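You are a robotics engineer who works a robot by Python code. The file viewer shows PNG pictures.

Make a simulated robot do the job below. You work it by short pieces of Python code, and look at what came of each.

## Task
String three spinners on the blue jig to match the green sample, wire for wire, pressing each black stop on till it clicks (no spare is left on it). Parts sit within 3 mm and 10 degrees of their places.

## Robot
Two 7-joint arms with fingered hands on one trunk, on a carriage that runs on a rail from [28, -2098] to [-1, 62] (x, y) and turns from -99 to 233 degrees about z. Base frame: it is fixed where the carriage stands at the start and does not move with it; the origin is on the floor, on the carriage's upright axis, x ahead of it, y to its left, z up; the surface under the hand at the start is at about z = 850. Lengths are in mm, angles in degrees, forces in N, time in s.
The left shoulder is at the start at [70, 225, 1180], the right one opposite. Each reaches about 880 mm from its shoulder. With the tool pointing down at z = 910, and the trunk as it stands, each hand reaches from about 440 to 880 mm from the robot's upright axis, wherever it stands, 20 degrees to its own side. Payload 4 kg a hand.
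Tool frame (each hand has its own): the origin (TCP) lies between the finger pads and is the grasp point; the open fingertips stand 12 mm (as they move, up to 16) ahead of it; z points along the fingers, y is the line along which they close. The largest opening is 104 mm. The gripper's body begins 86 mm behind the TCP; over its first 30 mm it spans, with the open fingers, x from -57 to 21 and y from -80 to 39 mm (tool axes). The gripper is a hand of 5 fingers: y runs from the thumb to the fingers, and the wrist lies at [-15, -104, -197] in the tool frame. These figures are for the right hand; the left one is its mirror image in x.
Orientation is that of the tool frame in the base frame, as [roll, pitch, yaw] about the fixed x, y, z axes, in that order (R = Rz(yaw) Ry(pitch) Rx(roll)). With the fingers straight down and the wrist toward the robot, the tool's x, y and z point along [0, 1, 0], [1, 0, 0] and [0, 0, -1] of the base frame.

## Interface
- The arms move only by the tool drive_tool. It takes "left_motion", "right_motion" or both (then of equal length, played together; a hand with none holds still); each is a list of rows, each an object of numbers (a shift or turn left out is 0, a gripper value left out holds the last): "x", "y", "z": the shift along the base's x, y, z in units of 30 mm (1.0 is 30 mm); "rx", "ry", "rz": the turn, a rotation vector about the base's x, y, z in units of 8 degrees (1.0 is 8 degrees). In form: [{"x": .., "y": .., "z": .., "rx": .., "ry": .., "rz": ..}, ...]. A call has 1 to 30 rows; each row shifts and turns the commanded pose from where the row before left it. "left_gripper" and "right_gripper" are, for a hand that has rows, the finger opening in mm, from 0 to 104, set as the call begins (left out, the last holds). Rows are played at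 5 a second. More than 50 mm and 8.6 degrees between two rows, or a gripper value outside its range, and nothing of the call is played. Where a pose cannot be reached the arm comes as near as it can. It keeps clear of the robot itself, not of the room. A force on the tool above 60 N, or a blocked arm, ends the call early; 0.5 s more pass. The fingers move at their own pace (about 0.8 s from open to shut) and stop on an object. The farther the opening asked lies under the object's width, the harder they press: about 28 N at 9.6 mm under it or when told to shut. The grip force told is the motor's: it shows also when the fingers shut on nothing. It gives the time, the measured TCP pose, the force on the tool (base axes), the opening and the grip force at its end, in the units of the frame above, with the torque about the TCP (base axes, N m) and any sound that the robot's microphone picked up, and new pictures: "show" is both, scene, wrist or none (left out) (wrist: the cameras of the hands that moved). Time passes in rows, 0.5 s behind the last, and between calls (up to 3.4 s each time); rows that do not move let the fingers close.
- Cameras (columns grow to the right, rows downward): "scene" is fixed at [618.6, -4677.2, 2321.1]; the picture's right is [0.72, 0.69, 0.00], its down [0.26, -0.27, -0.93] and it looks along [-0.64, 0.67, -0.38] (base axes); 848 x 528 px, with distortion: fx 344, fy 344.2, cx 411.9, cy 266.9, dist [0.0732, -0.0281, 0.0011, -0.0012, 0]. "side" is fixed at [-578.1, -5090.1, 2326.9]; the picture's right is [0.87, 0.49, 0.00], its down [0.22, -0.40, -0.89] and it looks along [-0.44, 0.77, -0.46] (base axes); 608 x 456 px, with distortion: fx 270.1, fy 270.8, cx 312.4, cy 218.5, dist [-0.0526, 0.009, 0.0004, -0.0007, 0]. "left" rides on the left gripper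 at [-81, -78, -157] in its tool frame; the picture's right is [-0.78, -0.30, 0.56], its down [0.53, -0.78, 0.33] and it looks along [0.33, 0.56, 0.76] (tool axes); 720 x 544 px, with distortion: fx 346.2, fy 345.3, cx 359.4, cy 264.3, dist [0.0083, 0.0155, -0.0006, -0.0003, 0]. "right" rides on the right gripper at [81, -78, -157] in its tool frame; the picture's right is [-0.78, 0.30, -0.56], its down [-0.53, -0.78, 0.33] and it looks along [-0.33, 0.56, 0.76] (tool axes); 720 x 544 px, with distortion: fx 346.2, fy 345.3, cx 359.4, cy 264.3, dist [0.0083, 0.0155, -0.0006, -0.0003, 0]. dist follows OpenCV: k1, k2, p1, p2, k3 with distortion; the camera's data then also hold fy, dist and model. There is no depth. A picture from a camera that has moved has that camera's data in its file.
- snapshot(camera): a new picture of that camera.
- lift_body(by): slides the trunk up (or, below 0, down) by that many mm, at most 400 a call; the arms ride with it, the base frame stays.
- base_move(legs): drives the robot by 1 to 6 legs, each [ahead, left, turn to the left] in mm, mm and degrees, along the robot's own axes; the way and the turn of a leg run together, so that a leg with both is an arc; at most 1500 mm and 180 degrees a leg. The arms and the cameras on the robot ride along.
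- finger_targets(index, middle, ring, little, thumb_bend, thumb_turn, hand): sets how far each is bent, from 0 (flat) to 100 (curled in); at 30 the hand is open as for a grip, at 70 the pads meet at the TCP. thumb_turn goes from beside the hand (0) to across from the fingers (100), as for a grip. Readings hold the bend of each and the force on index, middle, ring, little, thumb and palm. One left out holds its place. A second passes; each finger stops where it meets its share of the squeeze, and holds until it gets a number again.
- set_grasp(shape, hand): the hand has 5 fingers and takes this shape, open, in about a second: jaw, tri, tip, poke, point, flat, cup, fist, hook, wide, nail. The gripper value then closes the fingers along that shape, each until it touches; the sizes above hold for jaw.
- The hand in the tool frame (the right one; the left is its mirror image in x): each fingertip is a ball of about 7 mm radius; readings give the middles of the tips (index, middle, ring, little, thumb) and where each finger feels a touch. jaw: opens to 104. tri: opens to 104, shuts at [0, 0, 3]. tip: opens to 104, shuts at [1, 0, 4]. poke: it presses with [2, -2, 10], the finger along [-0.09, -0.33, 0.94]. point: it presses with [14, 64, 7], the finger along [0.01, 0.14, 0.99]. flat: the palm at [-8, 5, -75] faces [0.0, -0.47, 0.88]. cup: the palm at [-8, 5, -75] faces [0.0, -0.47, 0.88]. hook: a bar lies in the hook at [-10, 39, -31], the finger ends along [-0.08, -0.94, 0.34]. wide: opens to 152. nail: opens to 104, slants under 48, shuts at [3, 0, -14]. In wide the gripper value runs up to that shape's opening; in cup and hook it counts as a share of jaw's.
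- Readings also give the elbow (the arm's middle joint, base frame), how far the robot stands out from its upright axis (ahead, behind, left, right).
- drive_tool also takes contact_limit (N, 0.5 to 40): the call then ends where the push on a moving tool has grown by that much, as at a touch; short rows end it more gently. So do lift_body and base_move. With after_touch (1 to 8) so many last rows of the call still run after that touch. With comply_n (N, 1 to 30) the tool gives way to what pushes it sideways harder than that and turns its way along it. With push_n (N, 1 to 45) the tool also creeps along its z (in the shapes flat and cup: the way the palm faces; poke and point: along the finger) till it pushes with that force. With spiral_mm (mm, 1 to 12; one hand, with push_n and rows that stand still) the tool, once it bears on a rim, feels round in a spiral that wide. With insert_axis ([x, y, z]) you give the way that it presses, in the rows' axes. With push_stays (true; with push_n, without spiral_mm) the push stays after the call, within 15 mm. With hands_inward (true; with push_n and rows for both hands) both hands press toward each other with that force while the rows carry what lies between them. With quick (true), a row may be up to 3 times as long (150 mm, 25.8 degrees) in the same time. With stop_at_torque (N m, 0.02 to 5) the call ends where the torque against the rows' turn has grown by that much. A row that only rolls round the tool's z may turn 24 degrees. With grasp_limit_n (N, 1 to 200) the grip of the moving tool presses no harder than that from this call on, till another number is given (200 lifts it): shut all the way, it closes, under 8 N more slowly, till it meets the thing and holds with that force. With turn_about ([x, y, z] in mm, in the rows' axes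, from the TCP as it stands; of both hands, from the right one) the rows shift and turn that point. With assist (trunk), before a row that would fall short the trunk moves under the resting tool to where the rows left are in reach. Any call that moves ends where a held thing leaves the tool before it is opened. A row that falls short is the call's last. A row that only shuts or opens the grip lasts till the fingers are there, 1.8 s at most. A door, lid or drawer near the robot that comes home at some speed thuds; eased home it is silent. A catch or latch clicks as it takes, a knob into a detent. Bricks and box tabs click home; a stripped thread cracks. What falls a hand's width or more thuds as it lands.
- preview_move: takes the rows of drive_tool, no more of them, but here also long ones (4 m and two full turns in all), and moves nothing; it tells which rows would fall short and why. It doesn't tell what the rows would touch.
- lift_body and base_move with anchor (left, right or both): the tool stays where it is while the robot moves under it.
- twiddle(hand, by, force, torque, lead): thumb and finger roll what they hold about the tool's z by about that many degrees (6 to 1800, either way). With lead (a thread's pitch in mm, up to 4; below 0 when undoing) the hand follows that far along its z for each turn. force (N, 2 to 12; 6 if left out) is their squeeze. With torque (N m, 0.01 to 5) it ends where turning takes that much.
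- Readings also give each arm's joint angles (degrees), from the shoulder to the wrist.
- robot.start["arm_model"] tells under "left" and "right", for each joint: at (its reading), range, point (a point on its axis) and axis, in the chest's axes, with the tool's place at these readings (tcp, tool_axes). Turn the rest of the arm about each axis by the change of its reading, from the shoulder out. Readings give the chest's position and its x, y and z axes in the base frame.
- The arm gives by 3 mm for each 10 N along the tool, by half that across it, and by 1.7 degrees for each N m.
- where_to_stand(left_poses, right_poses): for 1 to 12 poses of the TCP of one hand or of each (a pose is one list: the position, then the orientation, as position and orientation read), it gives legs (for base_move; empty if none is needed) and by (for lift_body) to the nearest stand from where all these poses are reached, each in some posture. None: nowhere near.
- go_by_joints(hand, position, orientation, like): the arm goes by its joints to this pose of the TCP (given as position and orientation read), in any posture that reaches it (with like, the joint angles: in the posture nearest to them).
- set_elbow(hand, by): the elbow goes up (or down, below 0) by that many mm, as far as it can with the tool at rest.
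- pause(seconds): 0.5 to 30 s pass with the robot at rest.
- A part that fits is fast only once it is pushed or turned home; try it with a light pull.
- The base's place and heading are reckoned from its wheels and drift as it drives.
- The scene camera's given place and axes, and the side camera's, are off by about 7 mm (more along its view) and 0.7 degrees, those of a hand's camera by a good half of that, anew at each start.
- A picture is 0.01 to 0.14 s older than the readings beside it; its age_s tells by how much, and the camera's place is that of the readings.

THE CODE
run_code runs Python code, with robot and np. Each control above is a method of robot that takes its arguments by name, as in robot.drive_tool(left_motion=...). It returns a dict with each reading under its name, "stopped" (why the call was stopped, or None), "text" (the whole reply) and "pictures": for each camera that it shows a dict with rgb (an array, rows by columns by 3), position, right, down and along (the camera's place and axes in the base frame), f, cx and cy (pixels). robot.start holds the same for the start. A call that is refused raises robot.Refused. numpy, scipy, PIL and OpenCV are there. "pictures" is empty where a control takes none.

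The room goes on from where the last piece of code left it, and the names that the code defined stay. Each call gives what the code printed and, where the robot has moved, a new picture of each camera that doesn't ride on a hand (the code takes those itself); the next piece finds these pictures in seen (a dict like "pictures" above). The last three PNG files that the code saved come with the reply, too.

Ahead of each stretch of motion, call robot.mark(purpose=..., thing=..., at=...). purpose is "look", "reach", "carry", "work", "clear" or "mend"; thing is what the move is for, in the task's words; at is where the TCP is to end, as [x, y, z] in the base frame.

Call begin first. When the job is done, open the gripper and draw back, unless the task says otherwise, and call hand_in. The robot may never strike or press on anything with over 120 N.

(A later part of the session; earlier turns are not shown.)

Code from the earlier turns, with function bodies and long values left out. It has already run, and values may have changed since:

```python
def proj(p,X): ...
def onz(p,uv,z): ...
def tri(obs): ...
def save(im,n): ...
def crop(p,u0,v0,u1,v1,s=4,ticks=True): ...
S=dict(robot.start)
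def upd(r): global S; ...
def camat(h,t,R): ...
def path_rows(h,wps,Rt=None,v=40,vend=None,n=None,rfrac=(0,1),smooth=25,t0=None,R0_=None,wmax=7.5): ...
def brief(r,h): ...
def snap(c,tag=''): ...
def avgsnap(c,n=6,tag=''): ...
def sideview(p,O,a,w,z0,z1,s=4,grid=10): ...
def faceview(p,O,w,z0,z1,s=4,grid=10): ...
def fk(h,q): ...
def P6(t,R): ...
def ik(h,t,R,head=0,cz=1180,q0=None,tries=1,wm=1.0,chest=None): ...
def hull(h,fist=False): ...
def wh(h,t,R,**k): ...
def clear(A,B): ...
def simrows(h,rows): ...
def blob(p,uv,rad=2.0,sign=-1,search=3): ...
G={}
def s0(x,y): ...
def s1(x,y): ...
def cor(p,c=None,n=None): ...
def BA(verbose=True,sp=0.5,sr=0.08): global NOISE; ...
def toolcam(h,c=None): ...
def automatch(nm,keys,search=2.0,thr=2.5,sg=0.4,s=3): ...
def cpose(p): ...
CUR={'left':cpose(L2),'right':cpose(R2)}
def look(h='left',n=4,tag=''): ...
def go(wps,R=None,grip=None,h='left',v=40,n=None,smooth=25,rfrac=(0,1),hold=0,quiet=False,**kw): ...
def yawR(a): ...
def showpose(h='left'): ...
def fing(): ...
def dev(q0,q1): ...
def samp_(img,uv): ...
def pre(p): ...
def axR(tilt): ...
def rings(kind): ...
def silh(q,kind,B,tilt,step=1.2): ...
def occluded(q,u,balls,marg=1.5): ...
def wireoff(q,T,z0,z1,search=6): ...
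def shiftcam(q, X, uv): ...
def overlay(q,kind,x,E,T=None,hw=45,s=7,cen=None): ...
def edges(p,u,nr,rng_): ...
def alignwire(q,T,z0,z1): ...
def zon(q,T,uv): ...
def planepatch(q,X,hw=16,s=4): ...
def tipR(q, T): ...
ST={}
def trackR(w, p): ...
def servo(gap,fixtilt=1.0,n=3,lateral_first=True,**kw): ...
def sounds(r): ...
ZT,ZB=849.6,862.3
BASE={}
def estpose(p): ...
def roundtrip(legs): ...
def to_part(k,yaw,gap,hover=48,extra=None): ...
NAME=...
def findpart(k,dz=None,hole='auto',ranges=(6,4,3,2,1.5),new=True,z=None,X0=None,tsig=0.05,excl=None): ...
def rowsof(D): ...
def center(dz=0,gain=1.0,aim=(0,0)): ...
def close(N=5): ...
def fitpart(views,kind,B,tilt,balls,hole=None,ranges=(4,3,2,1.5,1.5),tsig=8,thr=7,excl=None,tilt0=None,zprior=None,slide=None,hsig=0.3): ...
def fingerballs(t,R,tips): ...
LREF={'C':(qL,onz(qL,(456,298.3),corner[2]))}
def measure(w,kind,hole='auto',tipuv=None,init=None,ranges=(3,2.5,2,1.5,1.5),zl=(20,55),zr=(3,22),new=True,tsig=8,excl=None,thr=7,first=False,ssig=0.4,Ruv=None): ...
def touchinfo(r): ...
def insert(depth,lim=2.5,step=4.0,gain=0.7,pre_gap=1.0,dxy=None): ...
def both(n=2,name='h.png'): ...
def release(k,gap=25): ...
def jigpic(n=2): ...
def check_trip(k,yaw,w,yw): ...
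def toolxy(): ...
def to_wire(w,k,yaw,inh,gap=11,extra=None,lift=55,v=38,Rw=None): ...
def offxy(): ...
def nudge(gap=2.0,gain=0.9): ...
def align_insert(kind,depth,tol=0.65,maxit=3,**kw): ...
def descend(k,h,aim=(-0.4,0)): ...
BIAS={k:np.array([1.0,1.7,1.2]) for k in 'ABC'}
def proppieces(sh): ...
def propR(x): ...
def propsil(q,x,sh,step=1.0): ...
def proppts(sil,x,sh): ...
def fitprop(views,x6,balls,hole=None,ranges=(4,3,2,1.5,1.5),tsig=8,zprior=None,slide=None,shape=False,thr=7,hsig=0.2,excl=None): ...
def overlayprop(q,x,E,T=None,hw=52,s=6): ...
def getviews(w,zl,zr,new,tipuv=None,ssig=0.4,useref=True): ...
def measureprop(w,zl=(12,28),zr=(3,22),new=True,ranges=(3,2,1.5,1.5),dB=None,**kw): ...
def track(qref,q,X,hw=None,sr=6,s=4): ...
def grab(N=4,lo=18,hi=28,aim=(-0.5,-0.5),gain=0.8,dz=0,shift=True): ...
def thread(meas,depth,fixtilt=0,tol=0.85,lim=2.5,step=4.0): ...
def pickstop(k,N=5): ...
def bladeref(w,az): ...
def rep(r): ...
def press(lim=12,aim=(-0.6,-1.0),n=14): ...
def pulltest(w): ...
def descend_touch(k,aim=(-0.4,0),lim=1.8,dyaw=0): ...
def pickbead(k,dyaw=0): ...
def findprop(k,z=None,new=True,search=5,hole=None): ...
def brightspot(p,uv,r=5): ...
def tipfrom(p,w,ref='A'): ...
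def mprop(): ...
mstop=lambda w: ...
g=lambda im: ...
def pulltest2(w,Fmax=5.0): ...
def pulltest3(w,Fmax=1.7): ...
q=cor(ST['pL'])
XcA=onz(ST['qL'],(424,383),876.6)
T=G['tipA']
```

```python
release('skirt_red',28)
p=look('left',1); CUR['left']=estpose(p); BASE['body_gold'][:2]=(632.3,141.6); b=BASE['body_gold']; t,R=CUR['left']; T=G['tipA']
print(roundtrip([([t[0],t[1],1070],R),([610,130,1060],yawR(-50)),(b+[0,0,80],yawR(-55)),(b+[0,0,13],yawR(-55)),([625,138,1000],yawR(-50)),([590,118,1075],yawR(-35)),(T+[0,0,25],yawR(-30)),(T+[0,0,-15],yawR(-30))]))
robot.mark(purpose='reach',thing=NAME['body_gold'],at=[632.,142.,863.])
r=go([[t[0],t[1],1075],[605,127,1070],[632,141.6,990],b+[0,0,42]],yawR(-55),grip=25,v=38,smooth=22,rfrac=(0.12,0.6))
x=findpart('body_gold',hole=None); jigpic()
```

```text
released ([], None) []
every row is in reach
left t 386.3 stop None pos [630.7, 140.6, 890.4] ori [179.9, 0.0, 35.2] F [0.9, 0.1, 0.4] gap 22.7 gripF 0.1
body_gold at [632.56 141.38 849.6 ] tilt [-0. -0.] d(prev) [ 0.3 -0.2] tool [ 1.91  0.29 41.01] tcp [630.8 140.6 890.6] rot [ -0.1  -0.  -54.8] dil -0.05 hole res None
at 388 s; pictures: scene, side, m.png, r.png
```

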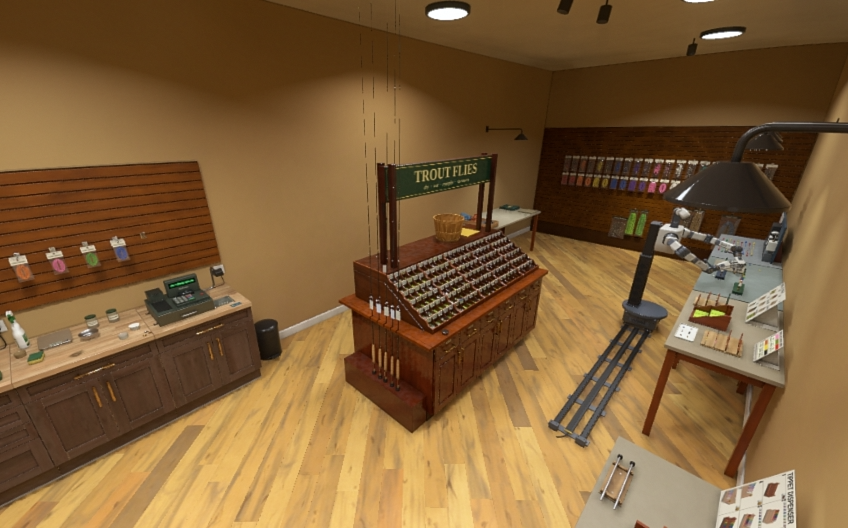

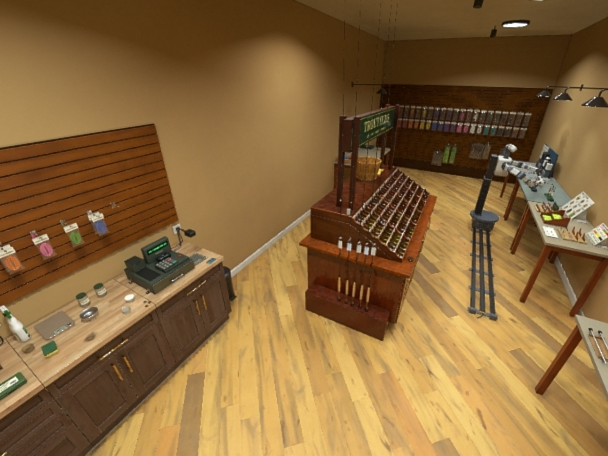

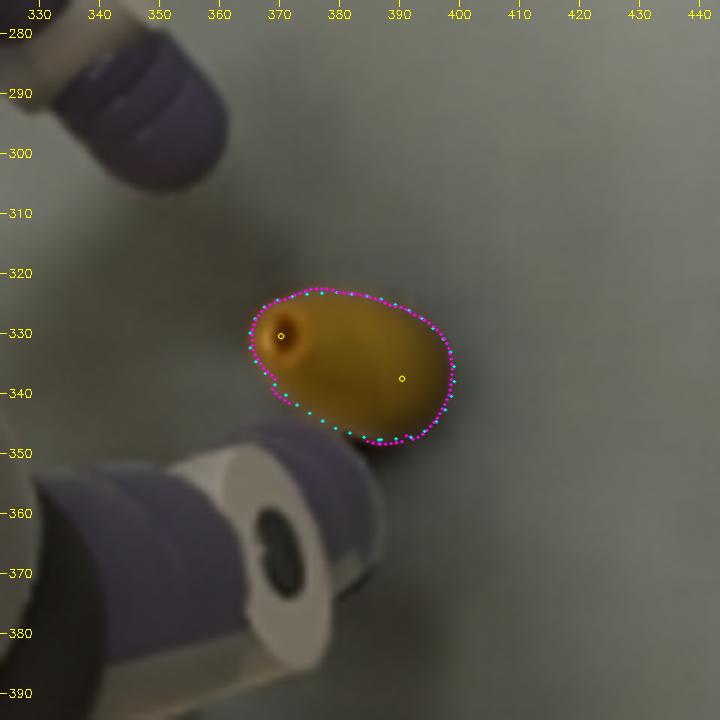

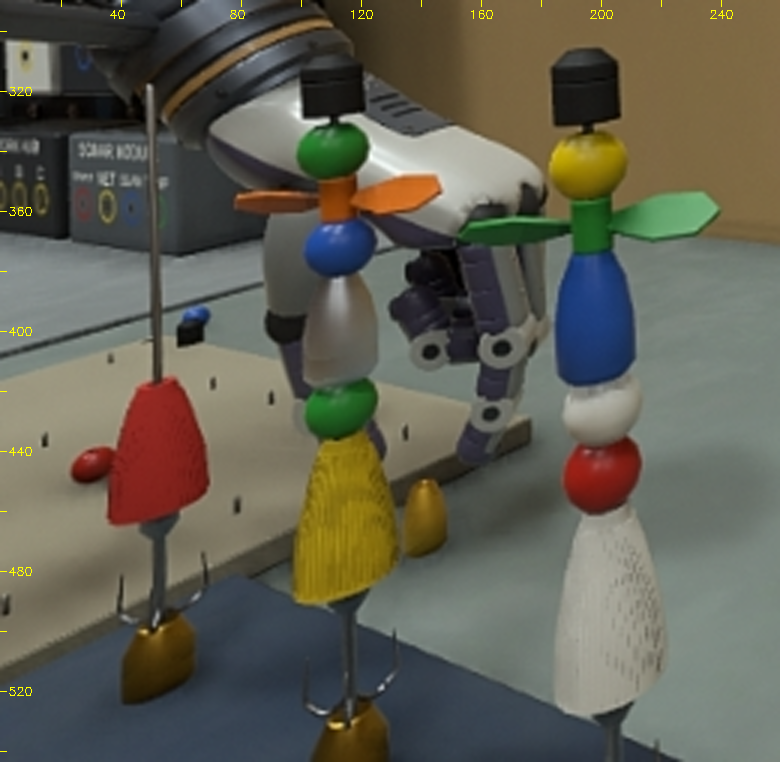

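```python
r=descend('body_gold',13.5)
x=findpart('body_gold',hole=None,ranges=(3,2,1.5))
o=toolxy(); print(o)
if not r['stopped'] and abs(o[0]+0.5)<2 and abs(o[1])<3:
    ok=grab(4,lo=20,hi=30)
```

```text
([], None) [635.1, 143.5, 863.2] None
tips [0.4, 20.5, 3.7] [-0.1, -20.2, 3.7] fF [0.0, 0.0, 0.0, 0.0, 0.0, 0.0] gap 22.7 gripF 0.0 F [0.9, 0.1, -0.2]
body_gold at [632.52 141.67 849.6 ] tilt [-0. -0.] d(prev) [-0.   0.3] tool [-2.1  -0.34 14.21] tcp [634.4 142.6 863.8] rot [ -0.2  -0.1 -54.9] dil 0.34 hole res None
[-2.10245465 -0.33764855 14.21257847]
tips [-0.9, 9.9, 4.9] [-0.3, -12.5, 2.7] fF [4.9, 0.0, 0.1, 0.0, 4.7, 0.0] gap 5.4 gripF 3.7 F [1.0, 0.7, 0.3]
touch [[0.3, 4.6, 5.1], None, None, None, [-1.2, -6.9, 3.7]] t 395.3
span 22.4 mid -1.3 ok True
at 396 s; pictures: scene, side, m.png, g.png
```

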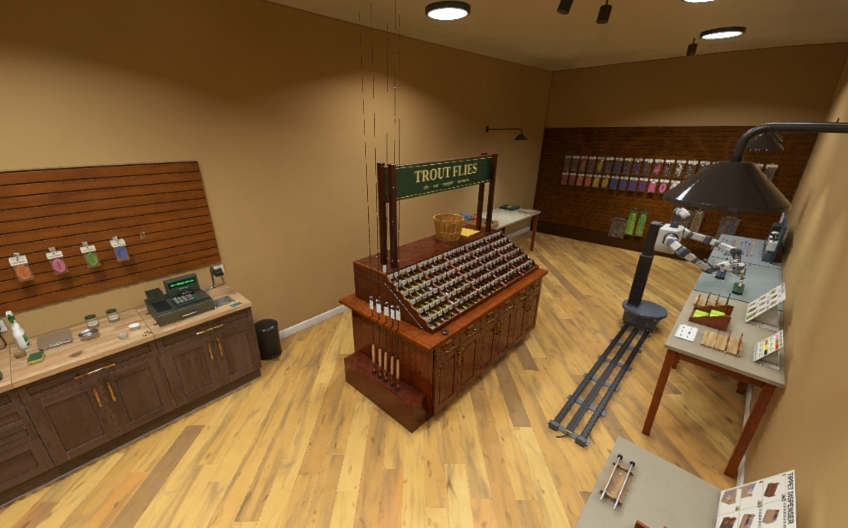

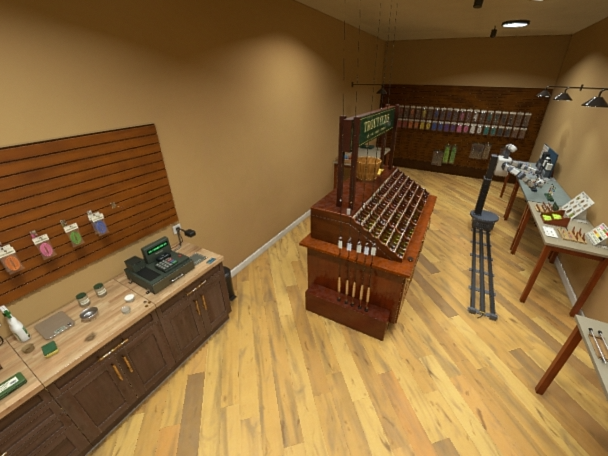

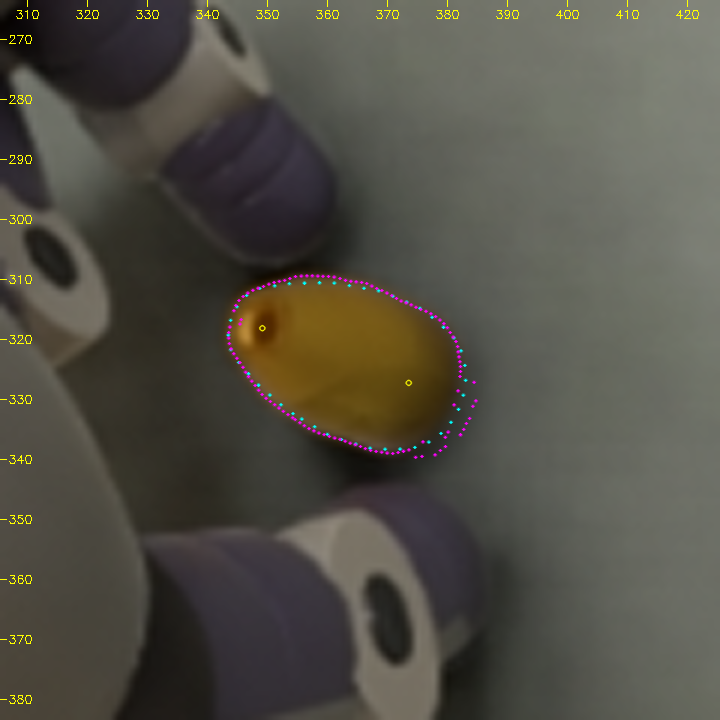

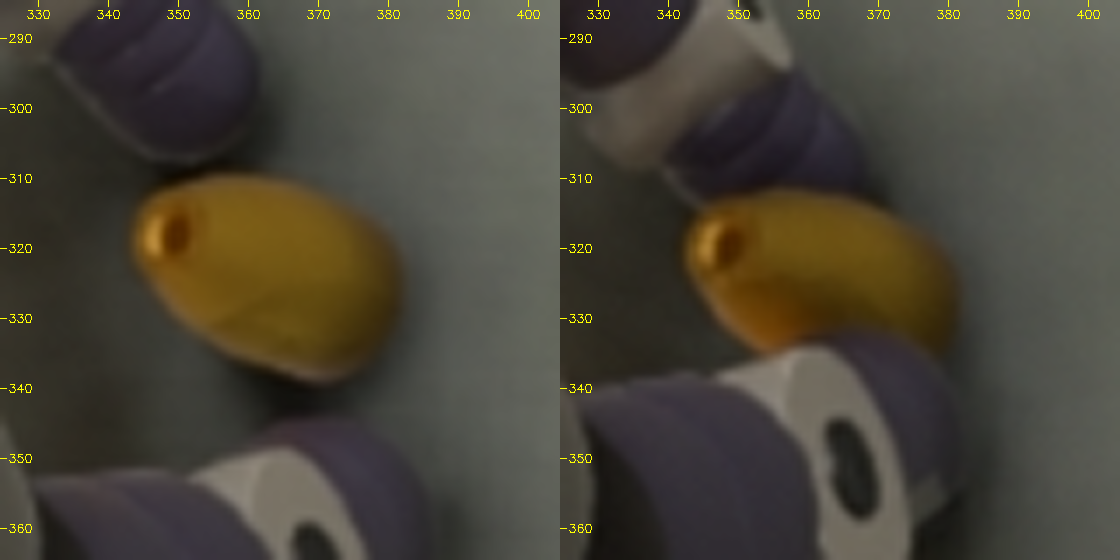

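```python
ok=to_wire('A','body_gold',-30,[-0.9,-1.0,14.2],extra=[[628,139,1000],[595,120,1080]],v=30)
x=measure('A','body',hole=None,ranges=(4,3,2,1.5),zr=(3,10))
save(np.hstack([crop(ST['pL'],330,295,400,365,9),crop(ST['pR'],15,260,85,330,9)]),'h.png')
```

```text
left t 399.0 stop None pos [540.9, 89.5, 1062.8] ori [179.9, 0.0, 59.7] F [0.2, 0.8, -0.4] gap 5.4 gripF 4.0
{'left_touch': [[0.4, 4.7, 5.6], None, None, None, [-0.8, -6.8, 3.1]]}
[90.3, 42.5, -76.3, 112.2, 71.6, -74.1, 40.7]
tips [-0.9, 9.9, 4.9] [-0.3, -12.5, 2.7] fF [4.8, 0.0, 0.1, 0.0, 4.8, 0.0] gap 5.4 gripF 4.0 F [0.2, 0.8, -0.4]
off [-0.14 -0.91 12.45] tilt [ 0.6 -3.2] sd [0.15 0.16 0.07 0.5  0.69] dil,slide [0.15 0.09 0.14] inhand [-1.3 -1.8 13.2] | Rshift [ 0.15 -0.79] 0.29 L 0.97 -0.0 hole res None
at 400 s; pictures: scene, side, m.png, h.png
```

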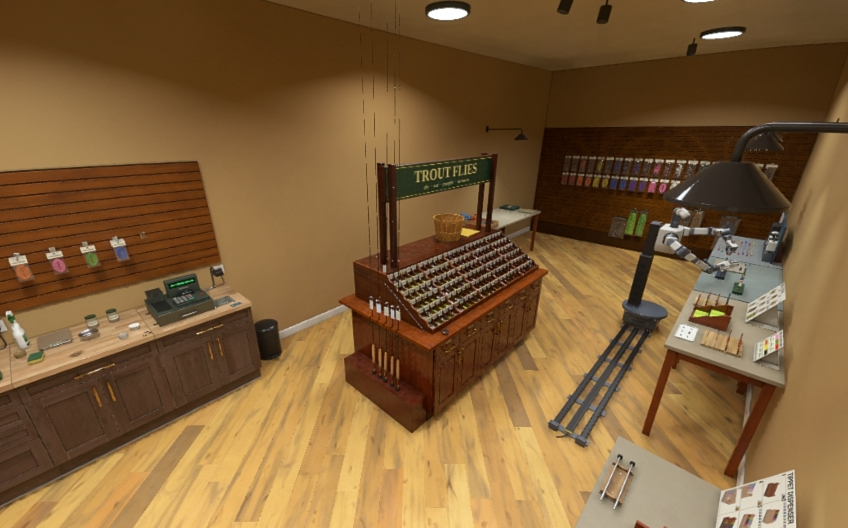

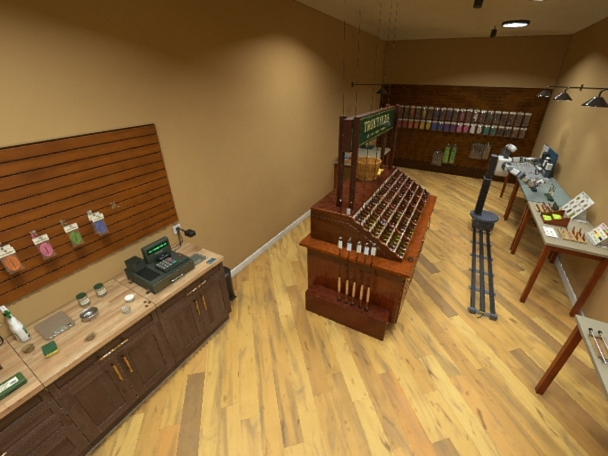

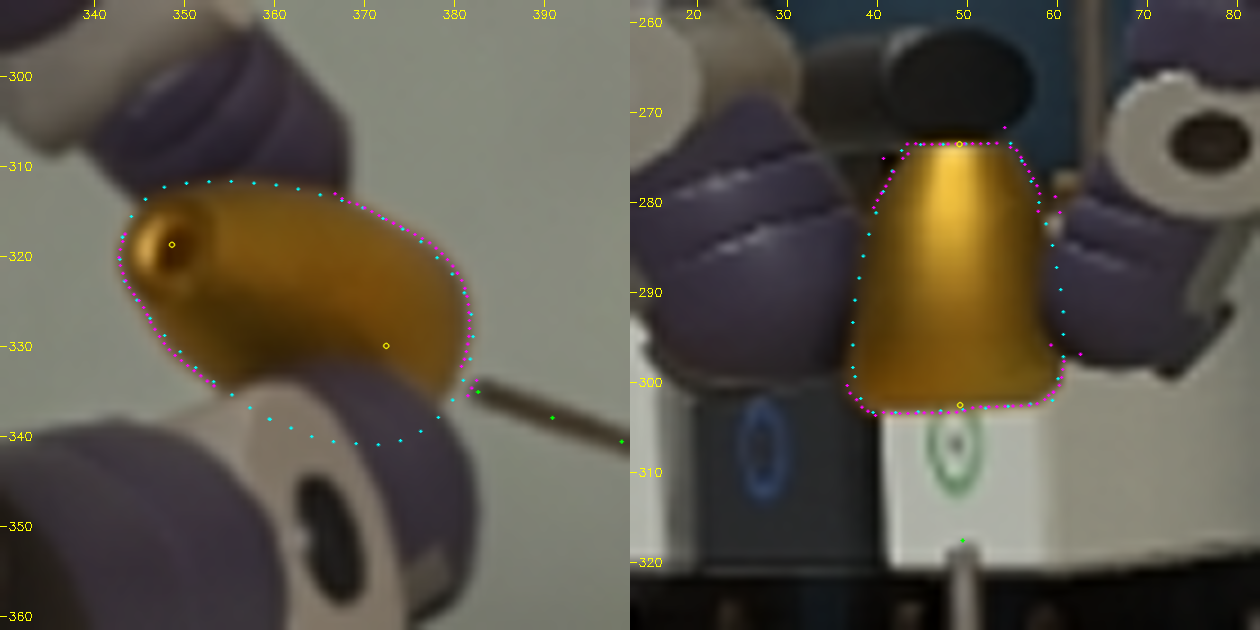

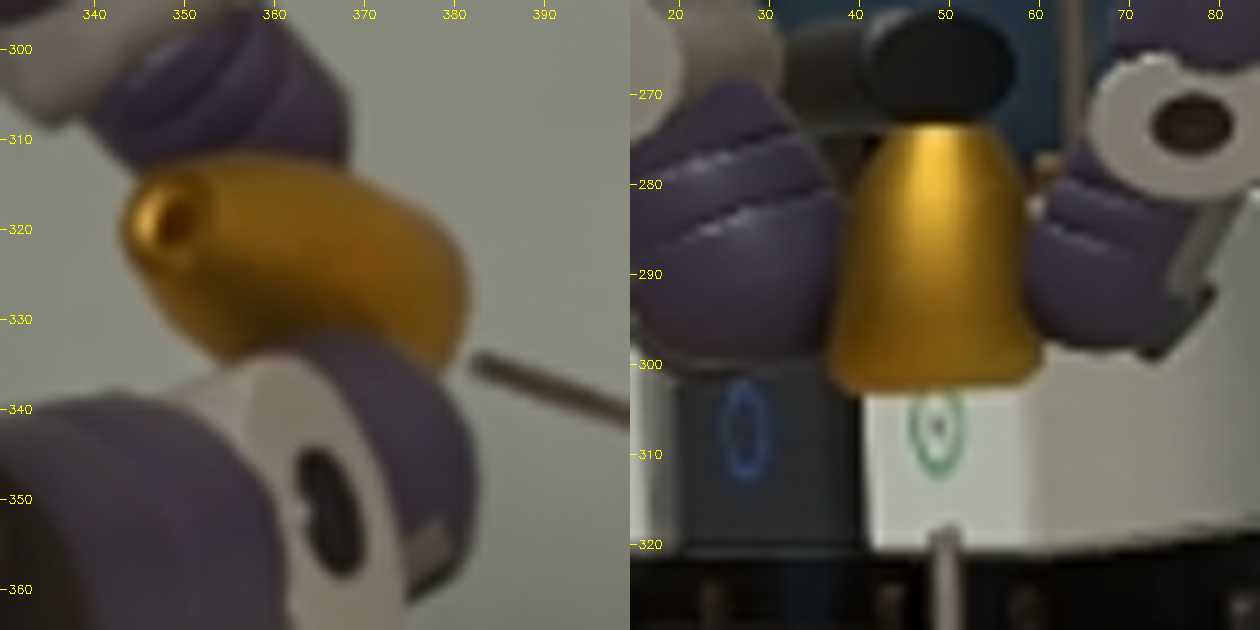

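```python
r=thread(lambda: measure('A','body',hole=None,zr=(3,10)),27,fixtilt=0.7)
```

```text
{'left_touch': [[0.6, 3.9, 5.0], None, None, None, [-0.2, -7.6, 3.7]]}
off [-0.99  0.55  2.13] tilt [ 0.1 -2.6] sd [0.2  0.19 0.12 0.68 0.9 ] dil,slide [0.29 0.89 0.09] inhand [-0.8 -2.1 13.9] | Rshift [ 0.18 -0.79] 0.24 L 0.99 -0.1 hole res None
off [-0.98  0.69  2.21] tilt [-0.2 -2.8] sd [0.17 0.19 0.1  0.6  0.83] dil,slide [0.31 1.02 0.32] inhand [-0.9 -2.4 13.8] | Rshift [ 0.19 -0.78] 0.21 L 0.99 -0.15 hole res None
off [-0.3  -0.33  2.03] tilt [-1.8 -1.5] sd [0.16 0.17 0.12 0.52 0.71] dil,slide [0.15 0.89 0.26] inhand [-1.2 -2.2 13.3] | Rshift [ 0.19 -0.78] 0.24 L 0.98 0.19 hole res None
left t 414.2 stop None pos [541.5, 90.8, 1022.3] ori [178.4, 1.6, 59.6] F [-0.3, 0.0, 0.2] gap 2.2 gripF 3.7
([], None)
tips [-0.5, 9.4, 5.1] [-0.3, -13.4, 3.9] fF [4.5, 0.0, 0.0, 0.0, 4.4, 0.0] gap 2.2 gripF 3.7 F [-0.3, 0.0, 0.2]
at 415 s; pictures: scene, side, m.png, h.png
```

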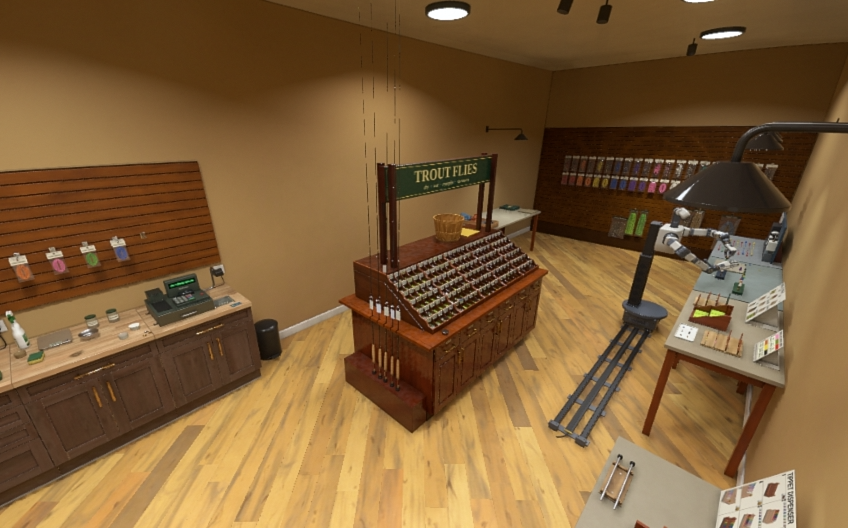

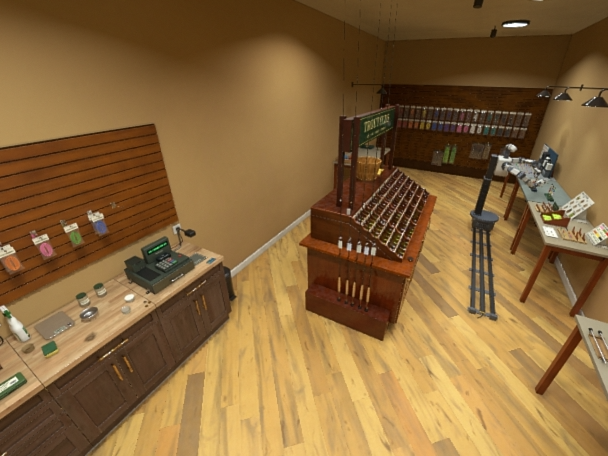

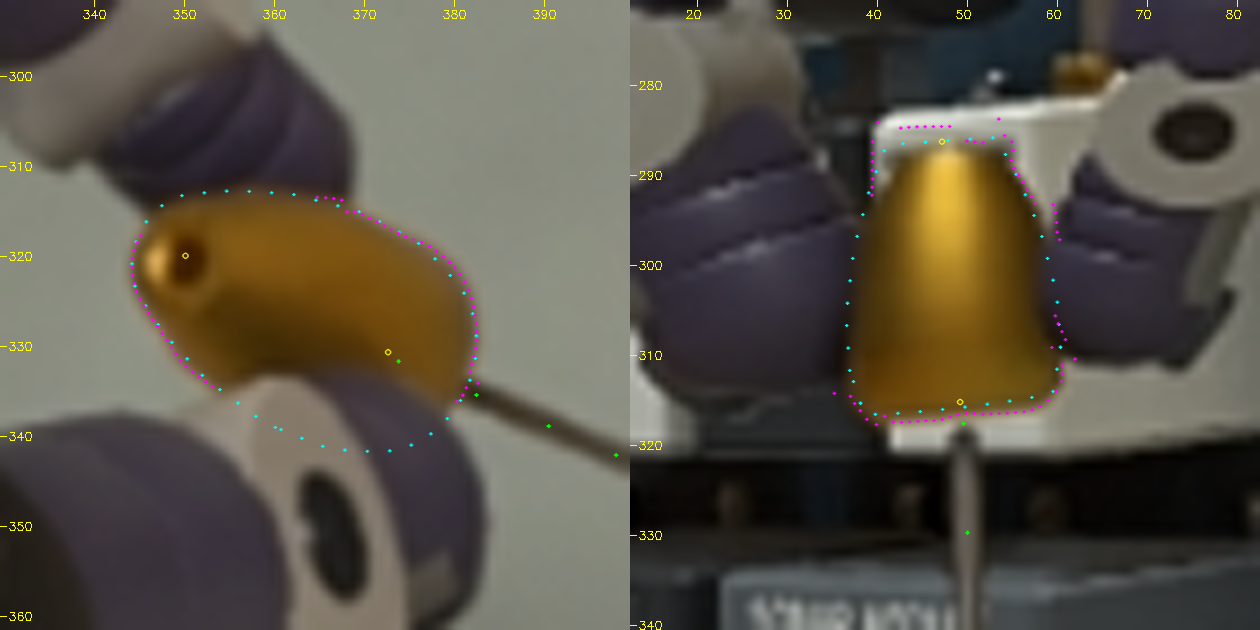

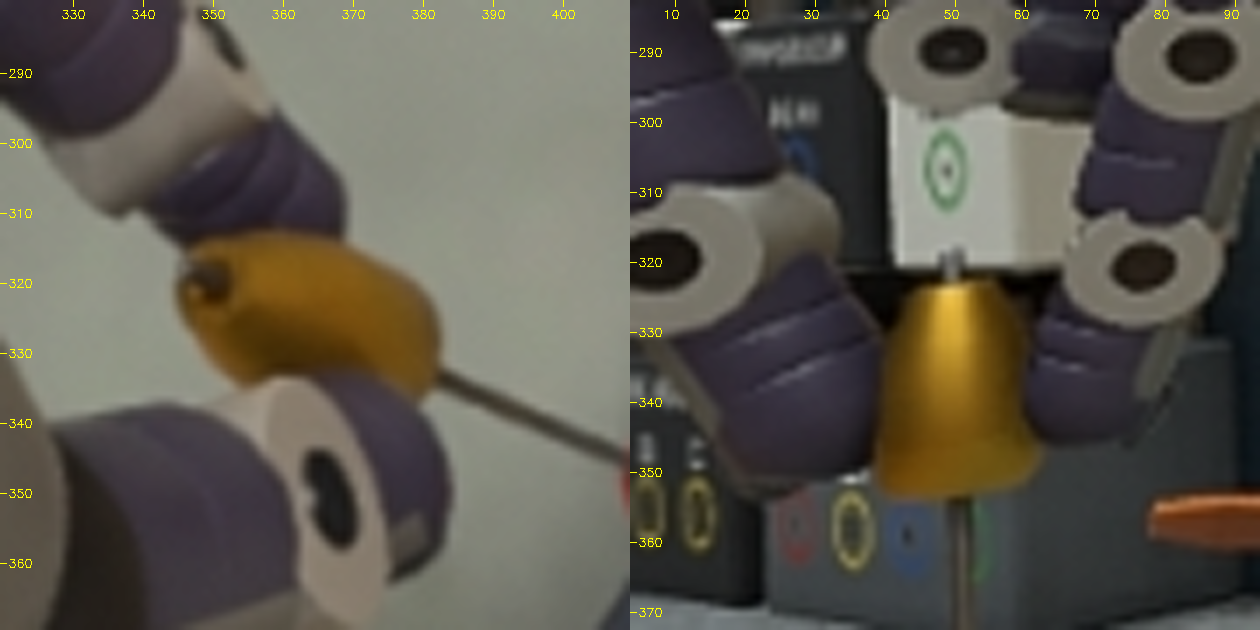

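```python
release('body_gold',25)
p=look('left',1); CUR['left']=estpose(p); jigpic(1)
Y=BASE['yellow_far']; tr,Rr=cpose(look('right',1)); print(S['right_joint angles'],S['right_position'],[ (k,S[k]) for k in S if 'chest' in k or 'base' in k])
for head in (0,-6,-10,-15):
    out=[]
    for yaw in (0,12,25):
        q,e,m,el=ik('left',Y+[0,0,11],yawR(yaw),head=head,q0=[78,60,-88,40,99,-43,-13]); out.append((yaw,round(e,1),round(m),round(q[3])))
    q,e,m,el=ik('right',tr,Rr,head=head,q0=S['right_joint angles']); print(head,out,'right',round(e,1),round(m),q.round(),el.round())
print(robot.where_to_stand(left_poses=[[811.6,431.5,861.,180.,0.,102.],[811.6,431.5,900.,180.,0.,102.]])['text'])
```

```text
released ([], None) []
[88.0, 64.2, -122.0, 103.5, -102.1, -47.0, -141.1] [578.2, -180.1, 1027.1] [('chest position', [-0.4, -0.4, 1180.6]), ('chest axes', [[1.0, 0.0, 0.0], [0.0, 1.0, 0.0], [0.0, 0.0, 1.0]])]
0 [(0, np.float64(20.9), 5, 7), (12, np.float64(14.5), 5, 7), (25, np.float64(12.4), 5, 7)] right 0.0 34 [  76.   67. -106.  104. -108.  -41. -138.] [ 216. -530. 1137.]
-6 [(0, np.float64(5.0), 5, 7), (12, np.float64(0.0), 14, 16), (25, np.float64(0.0), 19, 21)] right 0.0 35 [  80.   57. -110.   99. -107.  -41. -137.] [ 213. -525. 1138.]
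-10 [(0, np.float64(0.0), 19, 21), (12, np.float64(0.0), 28, 30), (25, np.float64(0.0), 31, 33)] right 0.0 38 [  78.   51. -106.   96. -110.  -39. -134.] [ 204. -521. 1127.]
-15 [(0, np.float64(0.0), 31, 33), (12, np.float64(0.0), 38, 40), (25, np.float64(0.0), 35, 42)] right 0.0 43 [  74.   44. -100.   91. -117.  -36. -129.] [ 190. -515. 1106.]
legs: [[-0.8, 61.8, 0.0], [0.0, 0.0, -30.0]]
by: -100.0
at 417 s; pictures: scene, side, r.png
```

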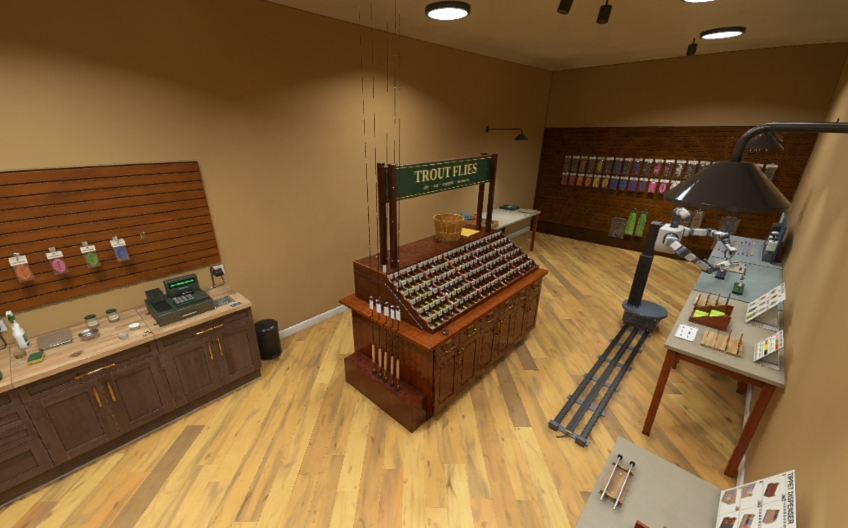

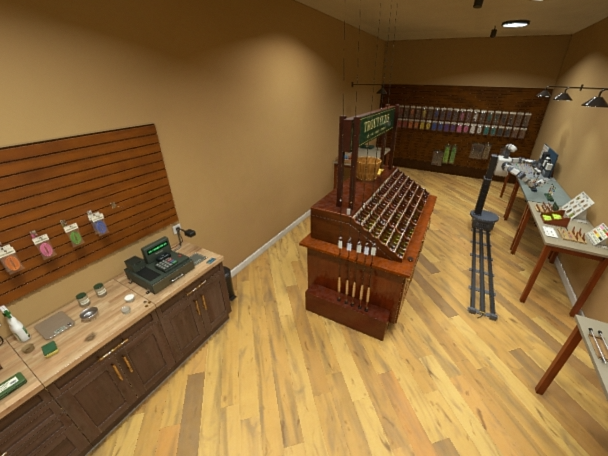

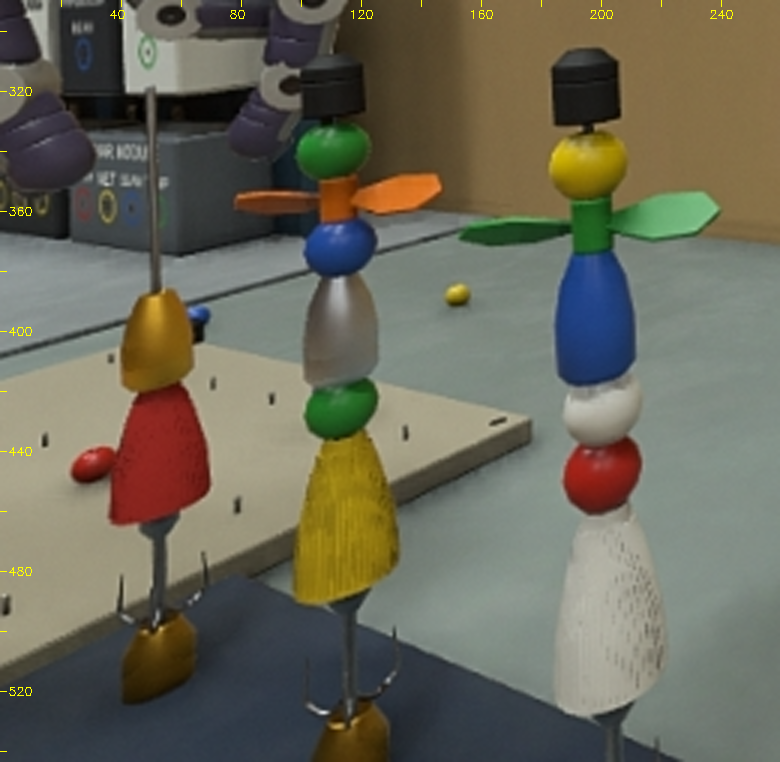

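```python
robot.mark(purpose='reach',thing=NAME['yellow_far'],at=[812.,432.,862.])
t,R=CUR['left']
r=go([[t[0],t[1],1078],[600,170,1075],[710,305,1010]],yawR(0),grip=24,v=42,smooth=28,rfrac=(0.15,1))
pR0=look('right',3)
r=upd(robot.base_move(legs=[[0,0,-12]],anchor='both')); print(r['stopped'],S['left_position'],S['right_position'],S['chest position'],S['chest axes'],S['left_joint angles'],S['right_joint angles'])
pR=look('right',3); p=look('left',2); CUR['left']=estpose(p); print(cpose(p)[0],CUR['left'][0])
save(np.hstack([crop(pR0,0,290,260,544,3),crop(pR,0,290,260,544,3)]),'r.png'); save(p['rgb'],'l.png')
```

```text
left t 419.3 stop None pos [709.7, 304.9, 1010.8] ori [179.8, 0.1, 90.2] F [0.3, -0.4, 0.6] gap 24.4 gripF 0.0
None [709.3, 305.2, 1011.2] [578.5, -179.6, 1027.0] [0.9, 0.6, 1179.2] [[0.9782, -0.2075, -0.0001], [0.2075, 0.9782, 0.0001], [0.0001, -0.0001, 1.0]] [84.3, 67.2, -77.6, 87.9, 66.8, -65.7, 35.7] [87.1, 45.5, -119.3, 94.3, -102.3, -45.9, -136.4]
[ 709.31195626  304.76461062 1009.8800383 ] [ 709.30597813  304.98230531 1010.54001915]
at 422 s; pictures: scene, side, r.png, l.png
```

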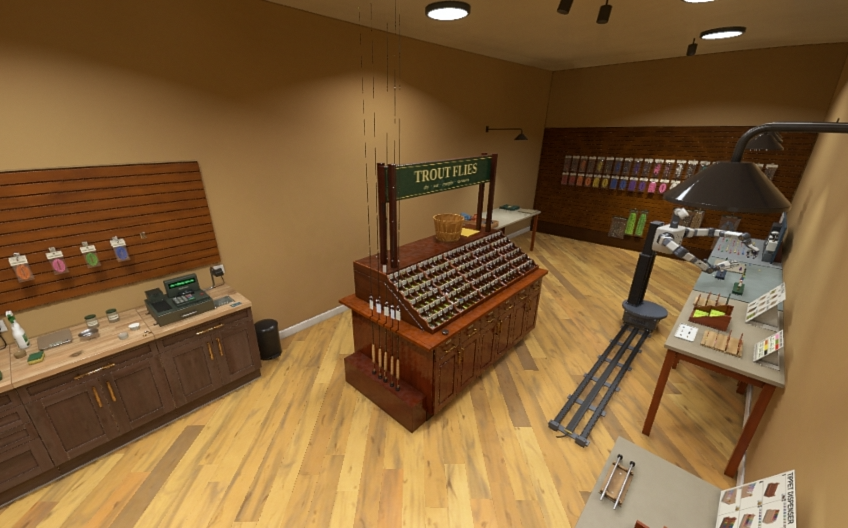

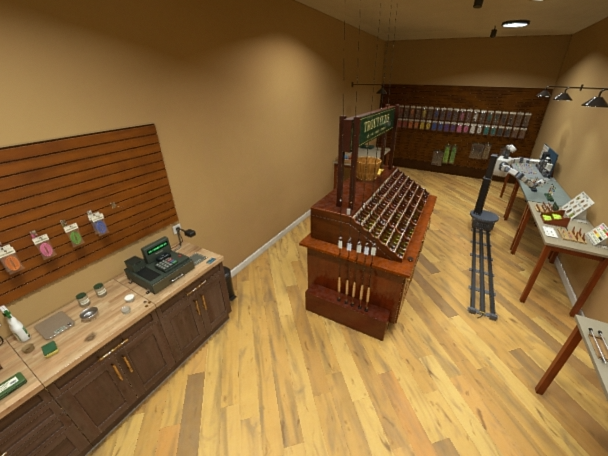

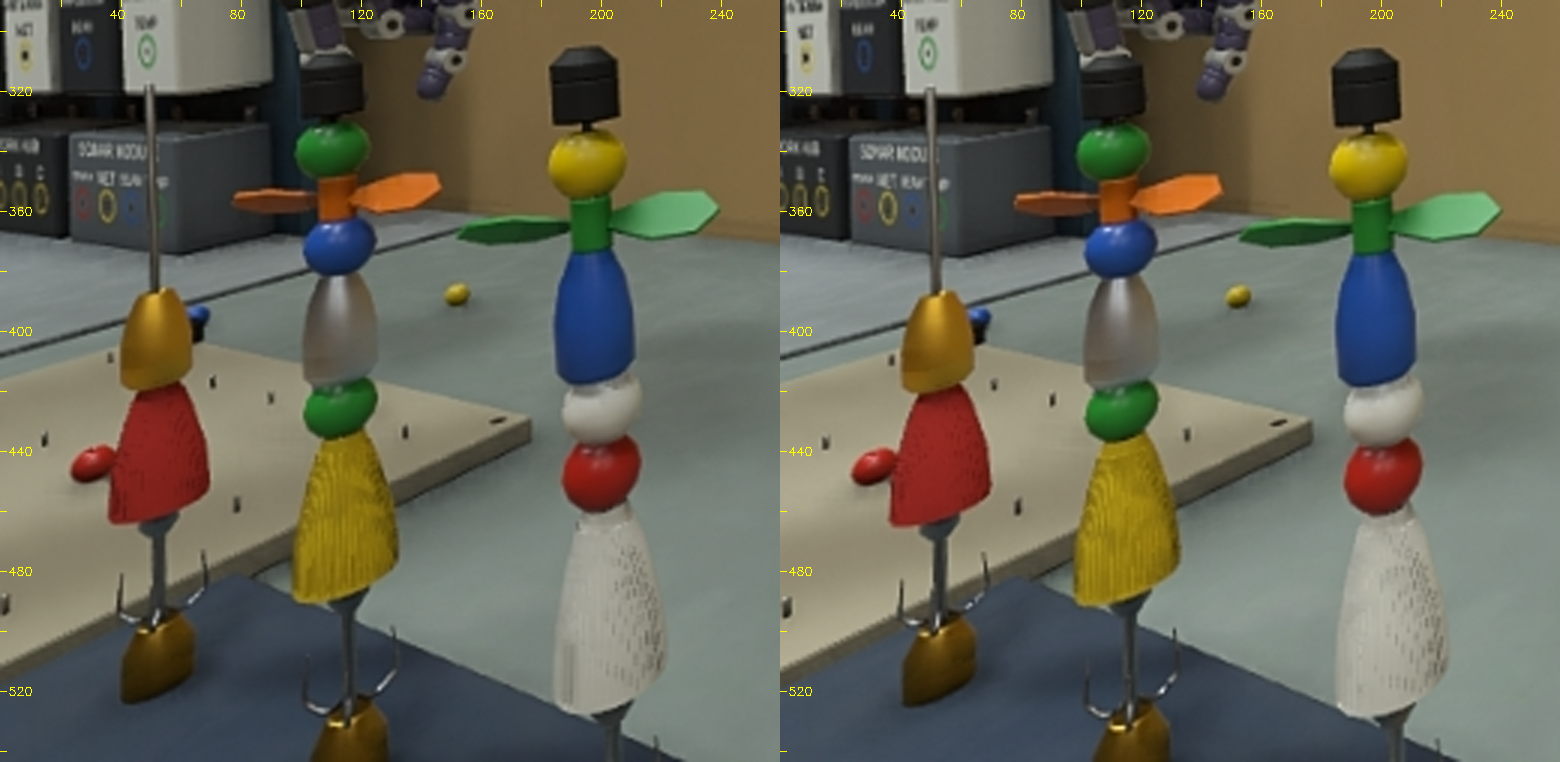

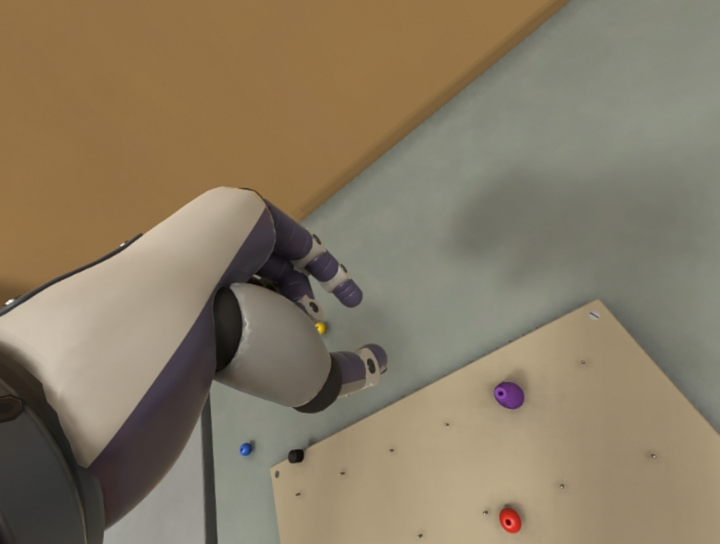

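```python
q=cor(p); wall=[onz(q,uv,ZT).round() for uv in ((303,221),(565,5))]; print(wall,'bead',onz(q,(320.5,327.5),ZT+6).round(1))
if min(w_[0] for w_ in wall)>900:
    b=BASE['yellow_far']; T=G['tipA']
    print(roundtrip([(b+[0,0,70],yawR(12)),(b+[0,0,10],yawR(12)),(b+[0,0,70],yawR(12)),([600,165,1080],yawR(-20)),(T+[0,0,44],yawR(-30)),(T+[0,0,-12],yawR(-30))]))
    r=go([b+[-8,-10,75],b+[0,0,30]],yawR(12),v=40,smooth=25)
    x=findpart('yellow_far')
```

```text
[array([979., 417., 850.]), array([986.,  31., 850.])] bead [810.7 431.6 855.6]
every row is in reach
left t 423.7 stop None pos [812.8, 431.9, 876.8] ori [179.9, 0.1, 101.9] F [-0.1, -0.1, 0.0] gap 24.4 gripF 0.0
yellow_far at [811.1  432.95 849.6 ] tilt [-0. -0.] d(prev) [-0.5  0.9] tool [ 1.07 -1.85 26.69] tcp [813.  432.3 876.3] rot [-0.1 -0.2 11.9] dil -0.08 hole res [-0.8 -0.3]
at 424 s; pictures: scene, side, m.png
```

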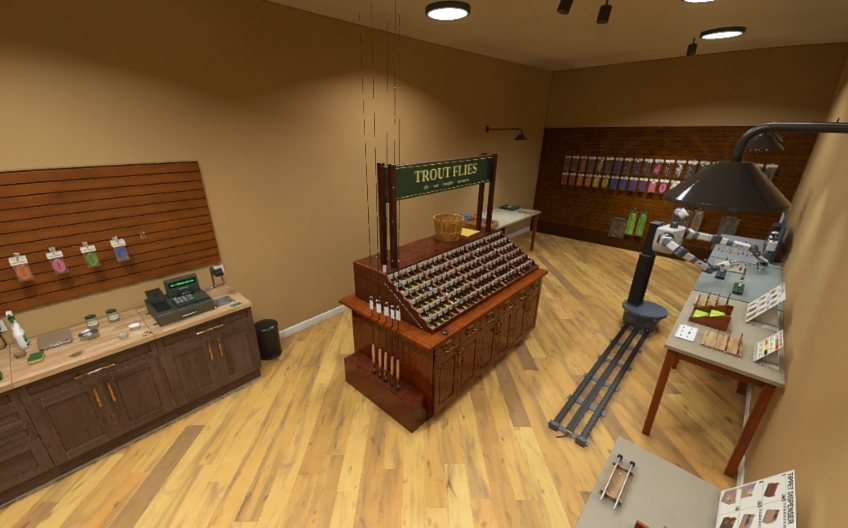

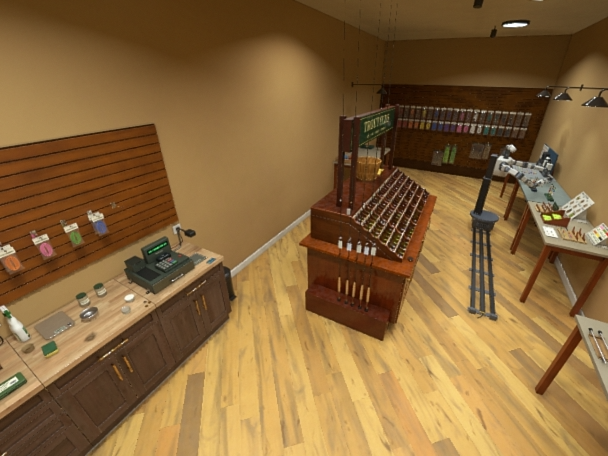

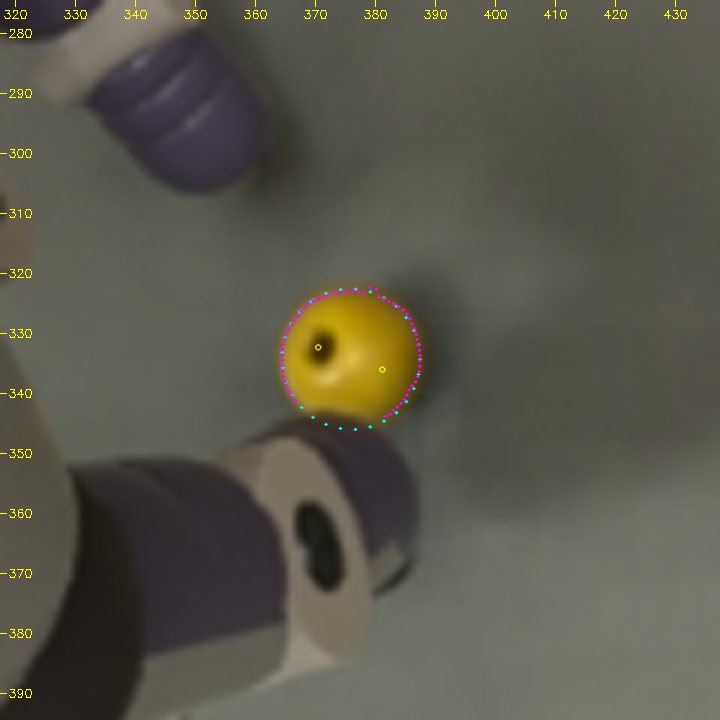

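```python
ok=pickbead('yellow_far')
```

```text
([], "stopped in row 11 (left hand): the force on the tool changed by as much as was asked; the commanded pose now lies on the row's line, as far along as the tool got") [809.1, 433.4, 862.7] None
tips [0.0, 19.0, 3.7] [0.0, -19.9, 2.8] fF [0.0, 0.0, 0.0, 0.0, 0.0, 0.0] gap 24.3 gripF 0.0 F [-0.1, 0.9, -0.1]
yellow_far at [810.18 433.05 849.6 ] tilt [-0. -0.] d(prev) [-0.9  0.1] tool [-0.15  0.51 12.2 ] tcp [809.6 433.1 861.8] rot [-0.1 -0.2 11.9] dil 0.04 hole res [-0.9 -0.4]
tips [-0.4, 10.8, 5.0] [0.1, -11.1, 3.8] fF [5.2, 0.1, 0.1, 0.1, 4.3, 0.1] gap 3.2 gripF 2.8 F [-0.6, 0.2, 2.3]
touch [[-2.7, 7.5, 6.6], None, None, None, [0.9, -4.5, 5.3]] t 427.9
span 21.9 mid -0.1 ok True
at 428 s; pictures: scene, side, m.png, g.png
```

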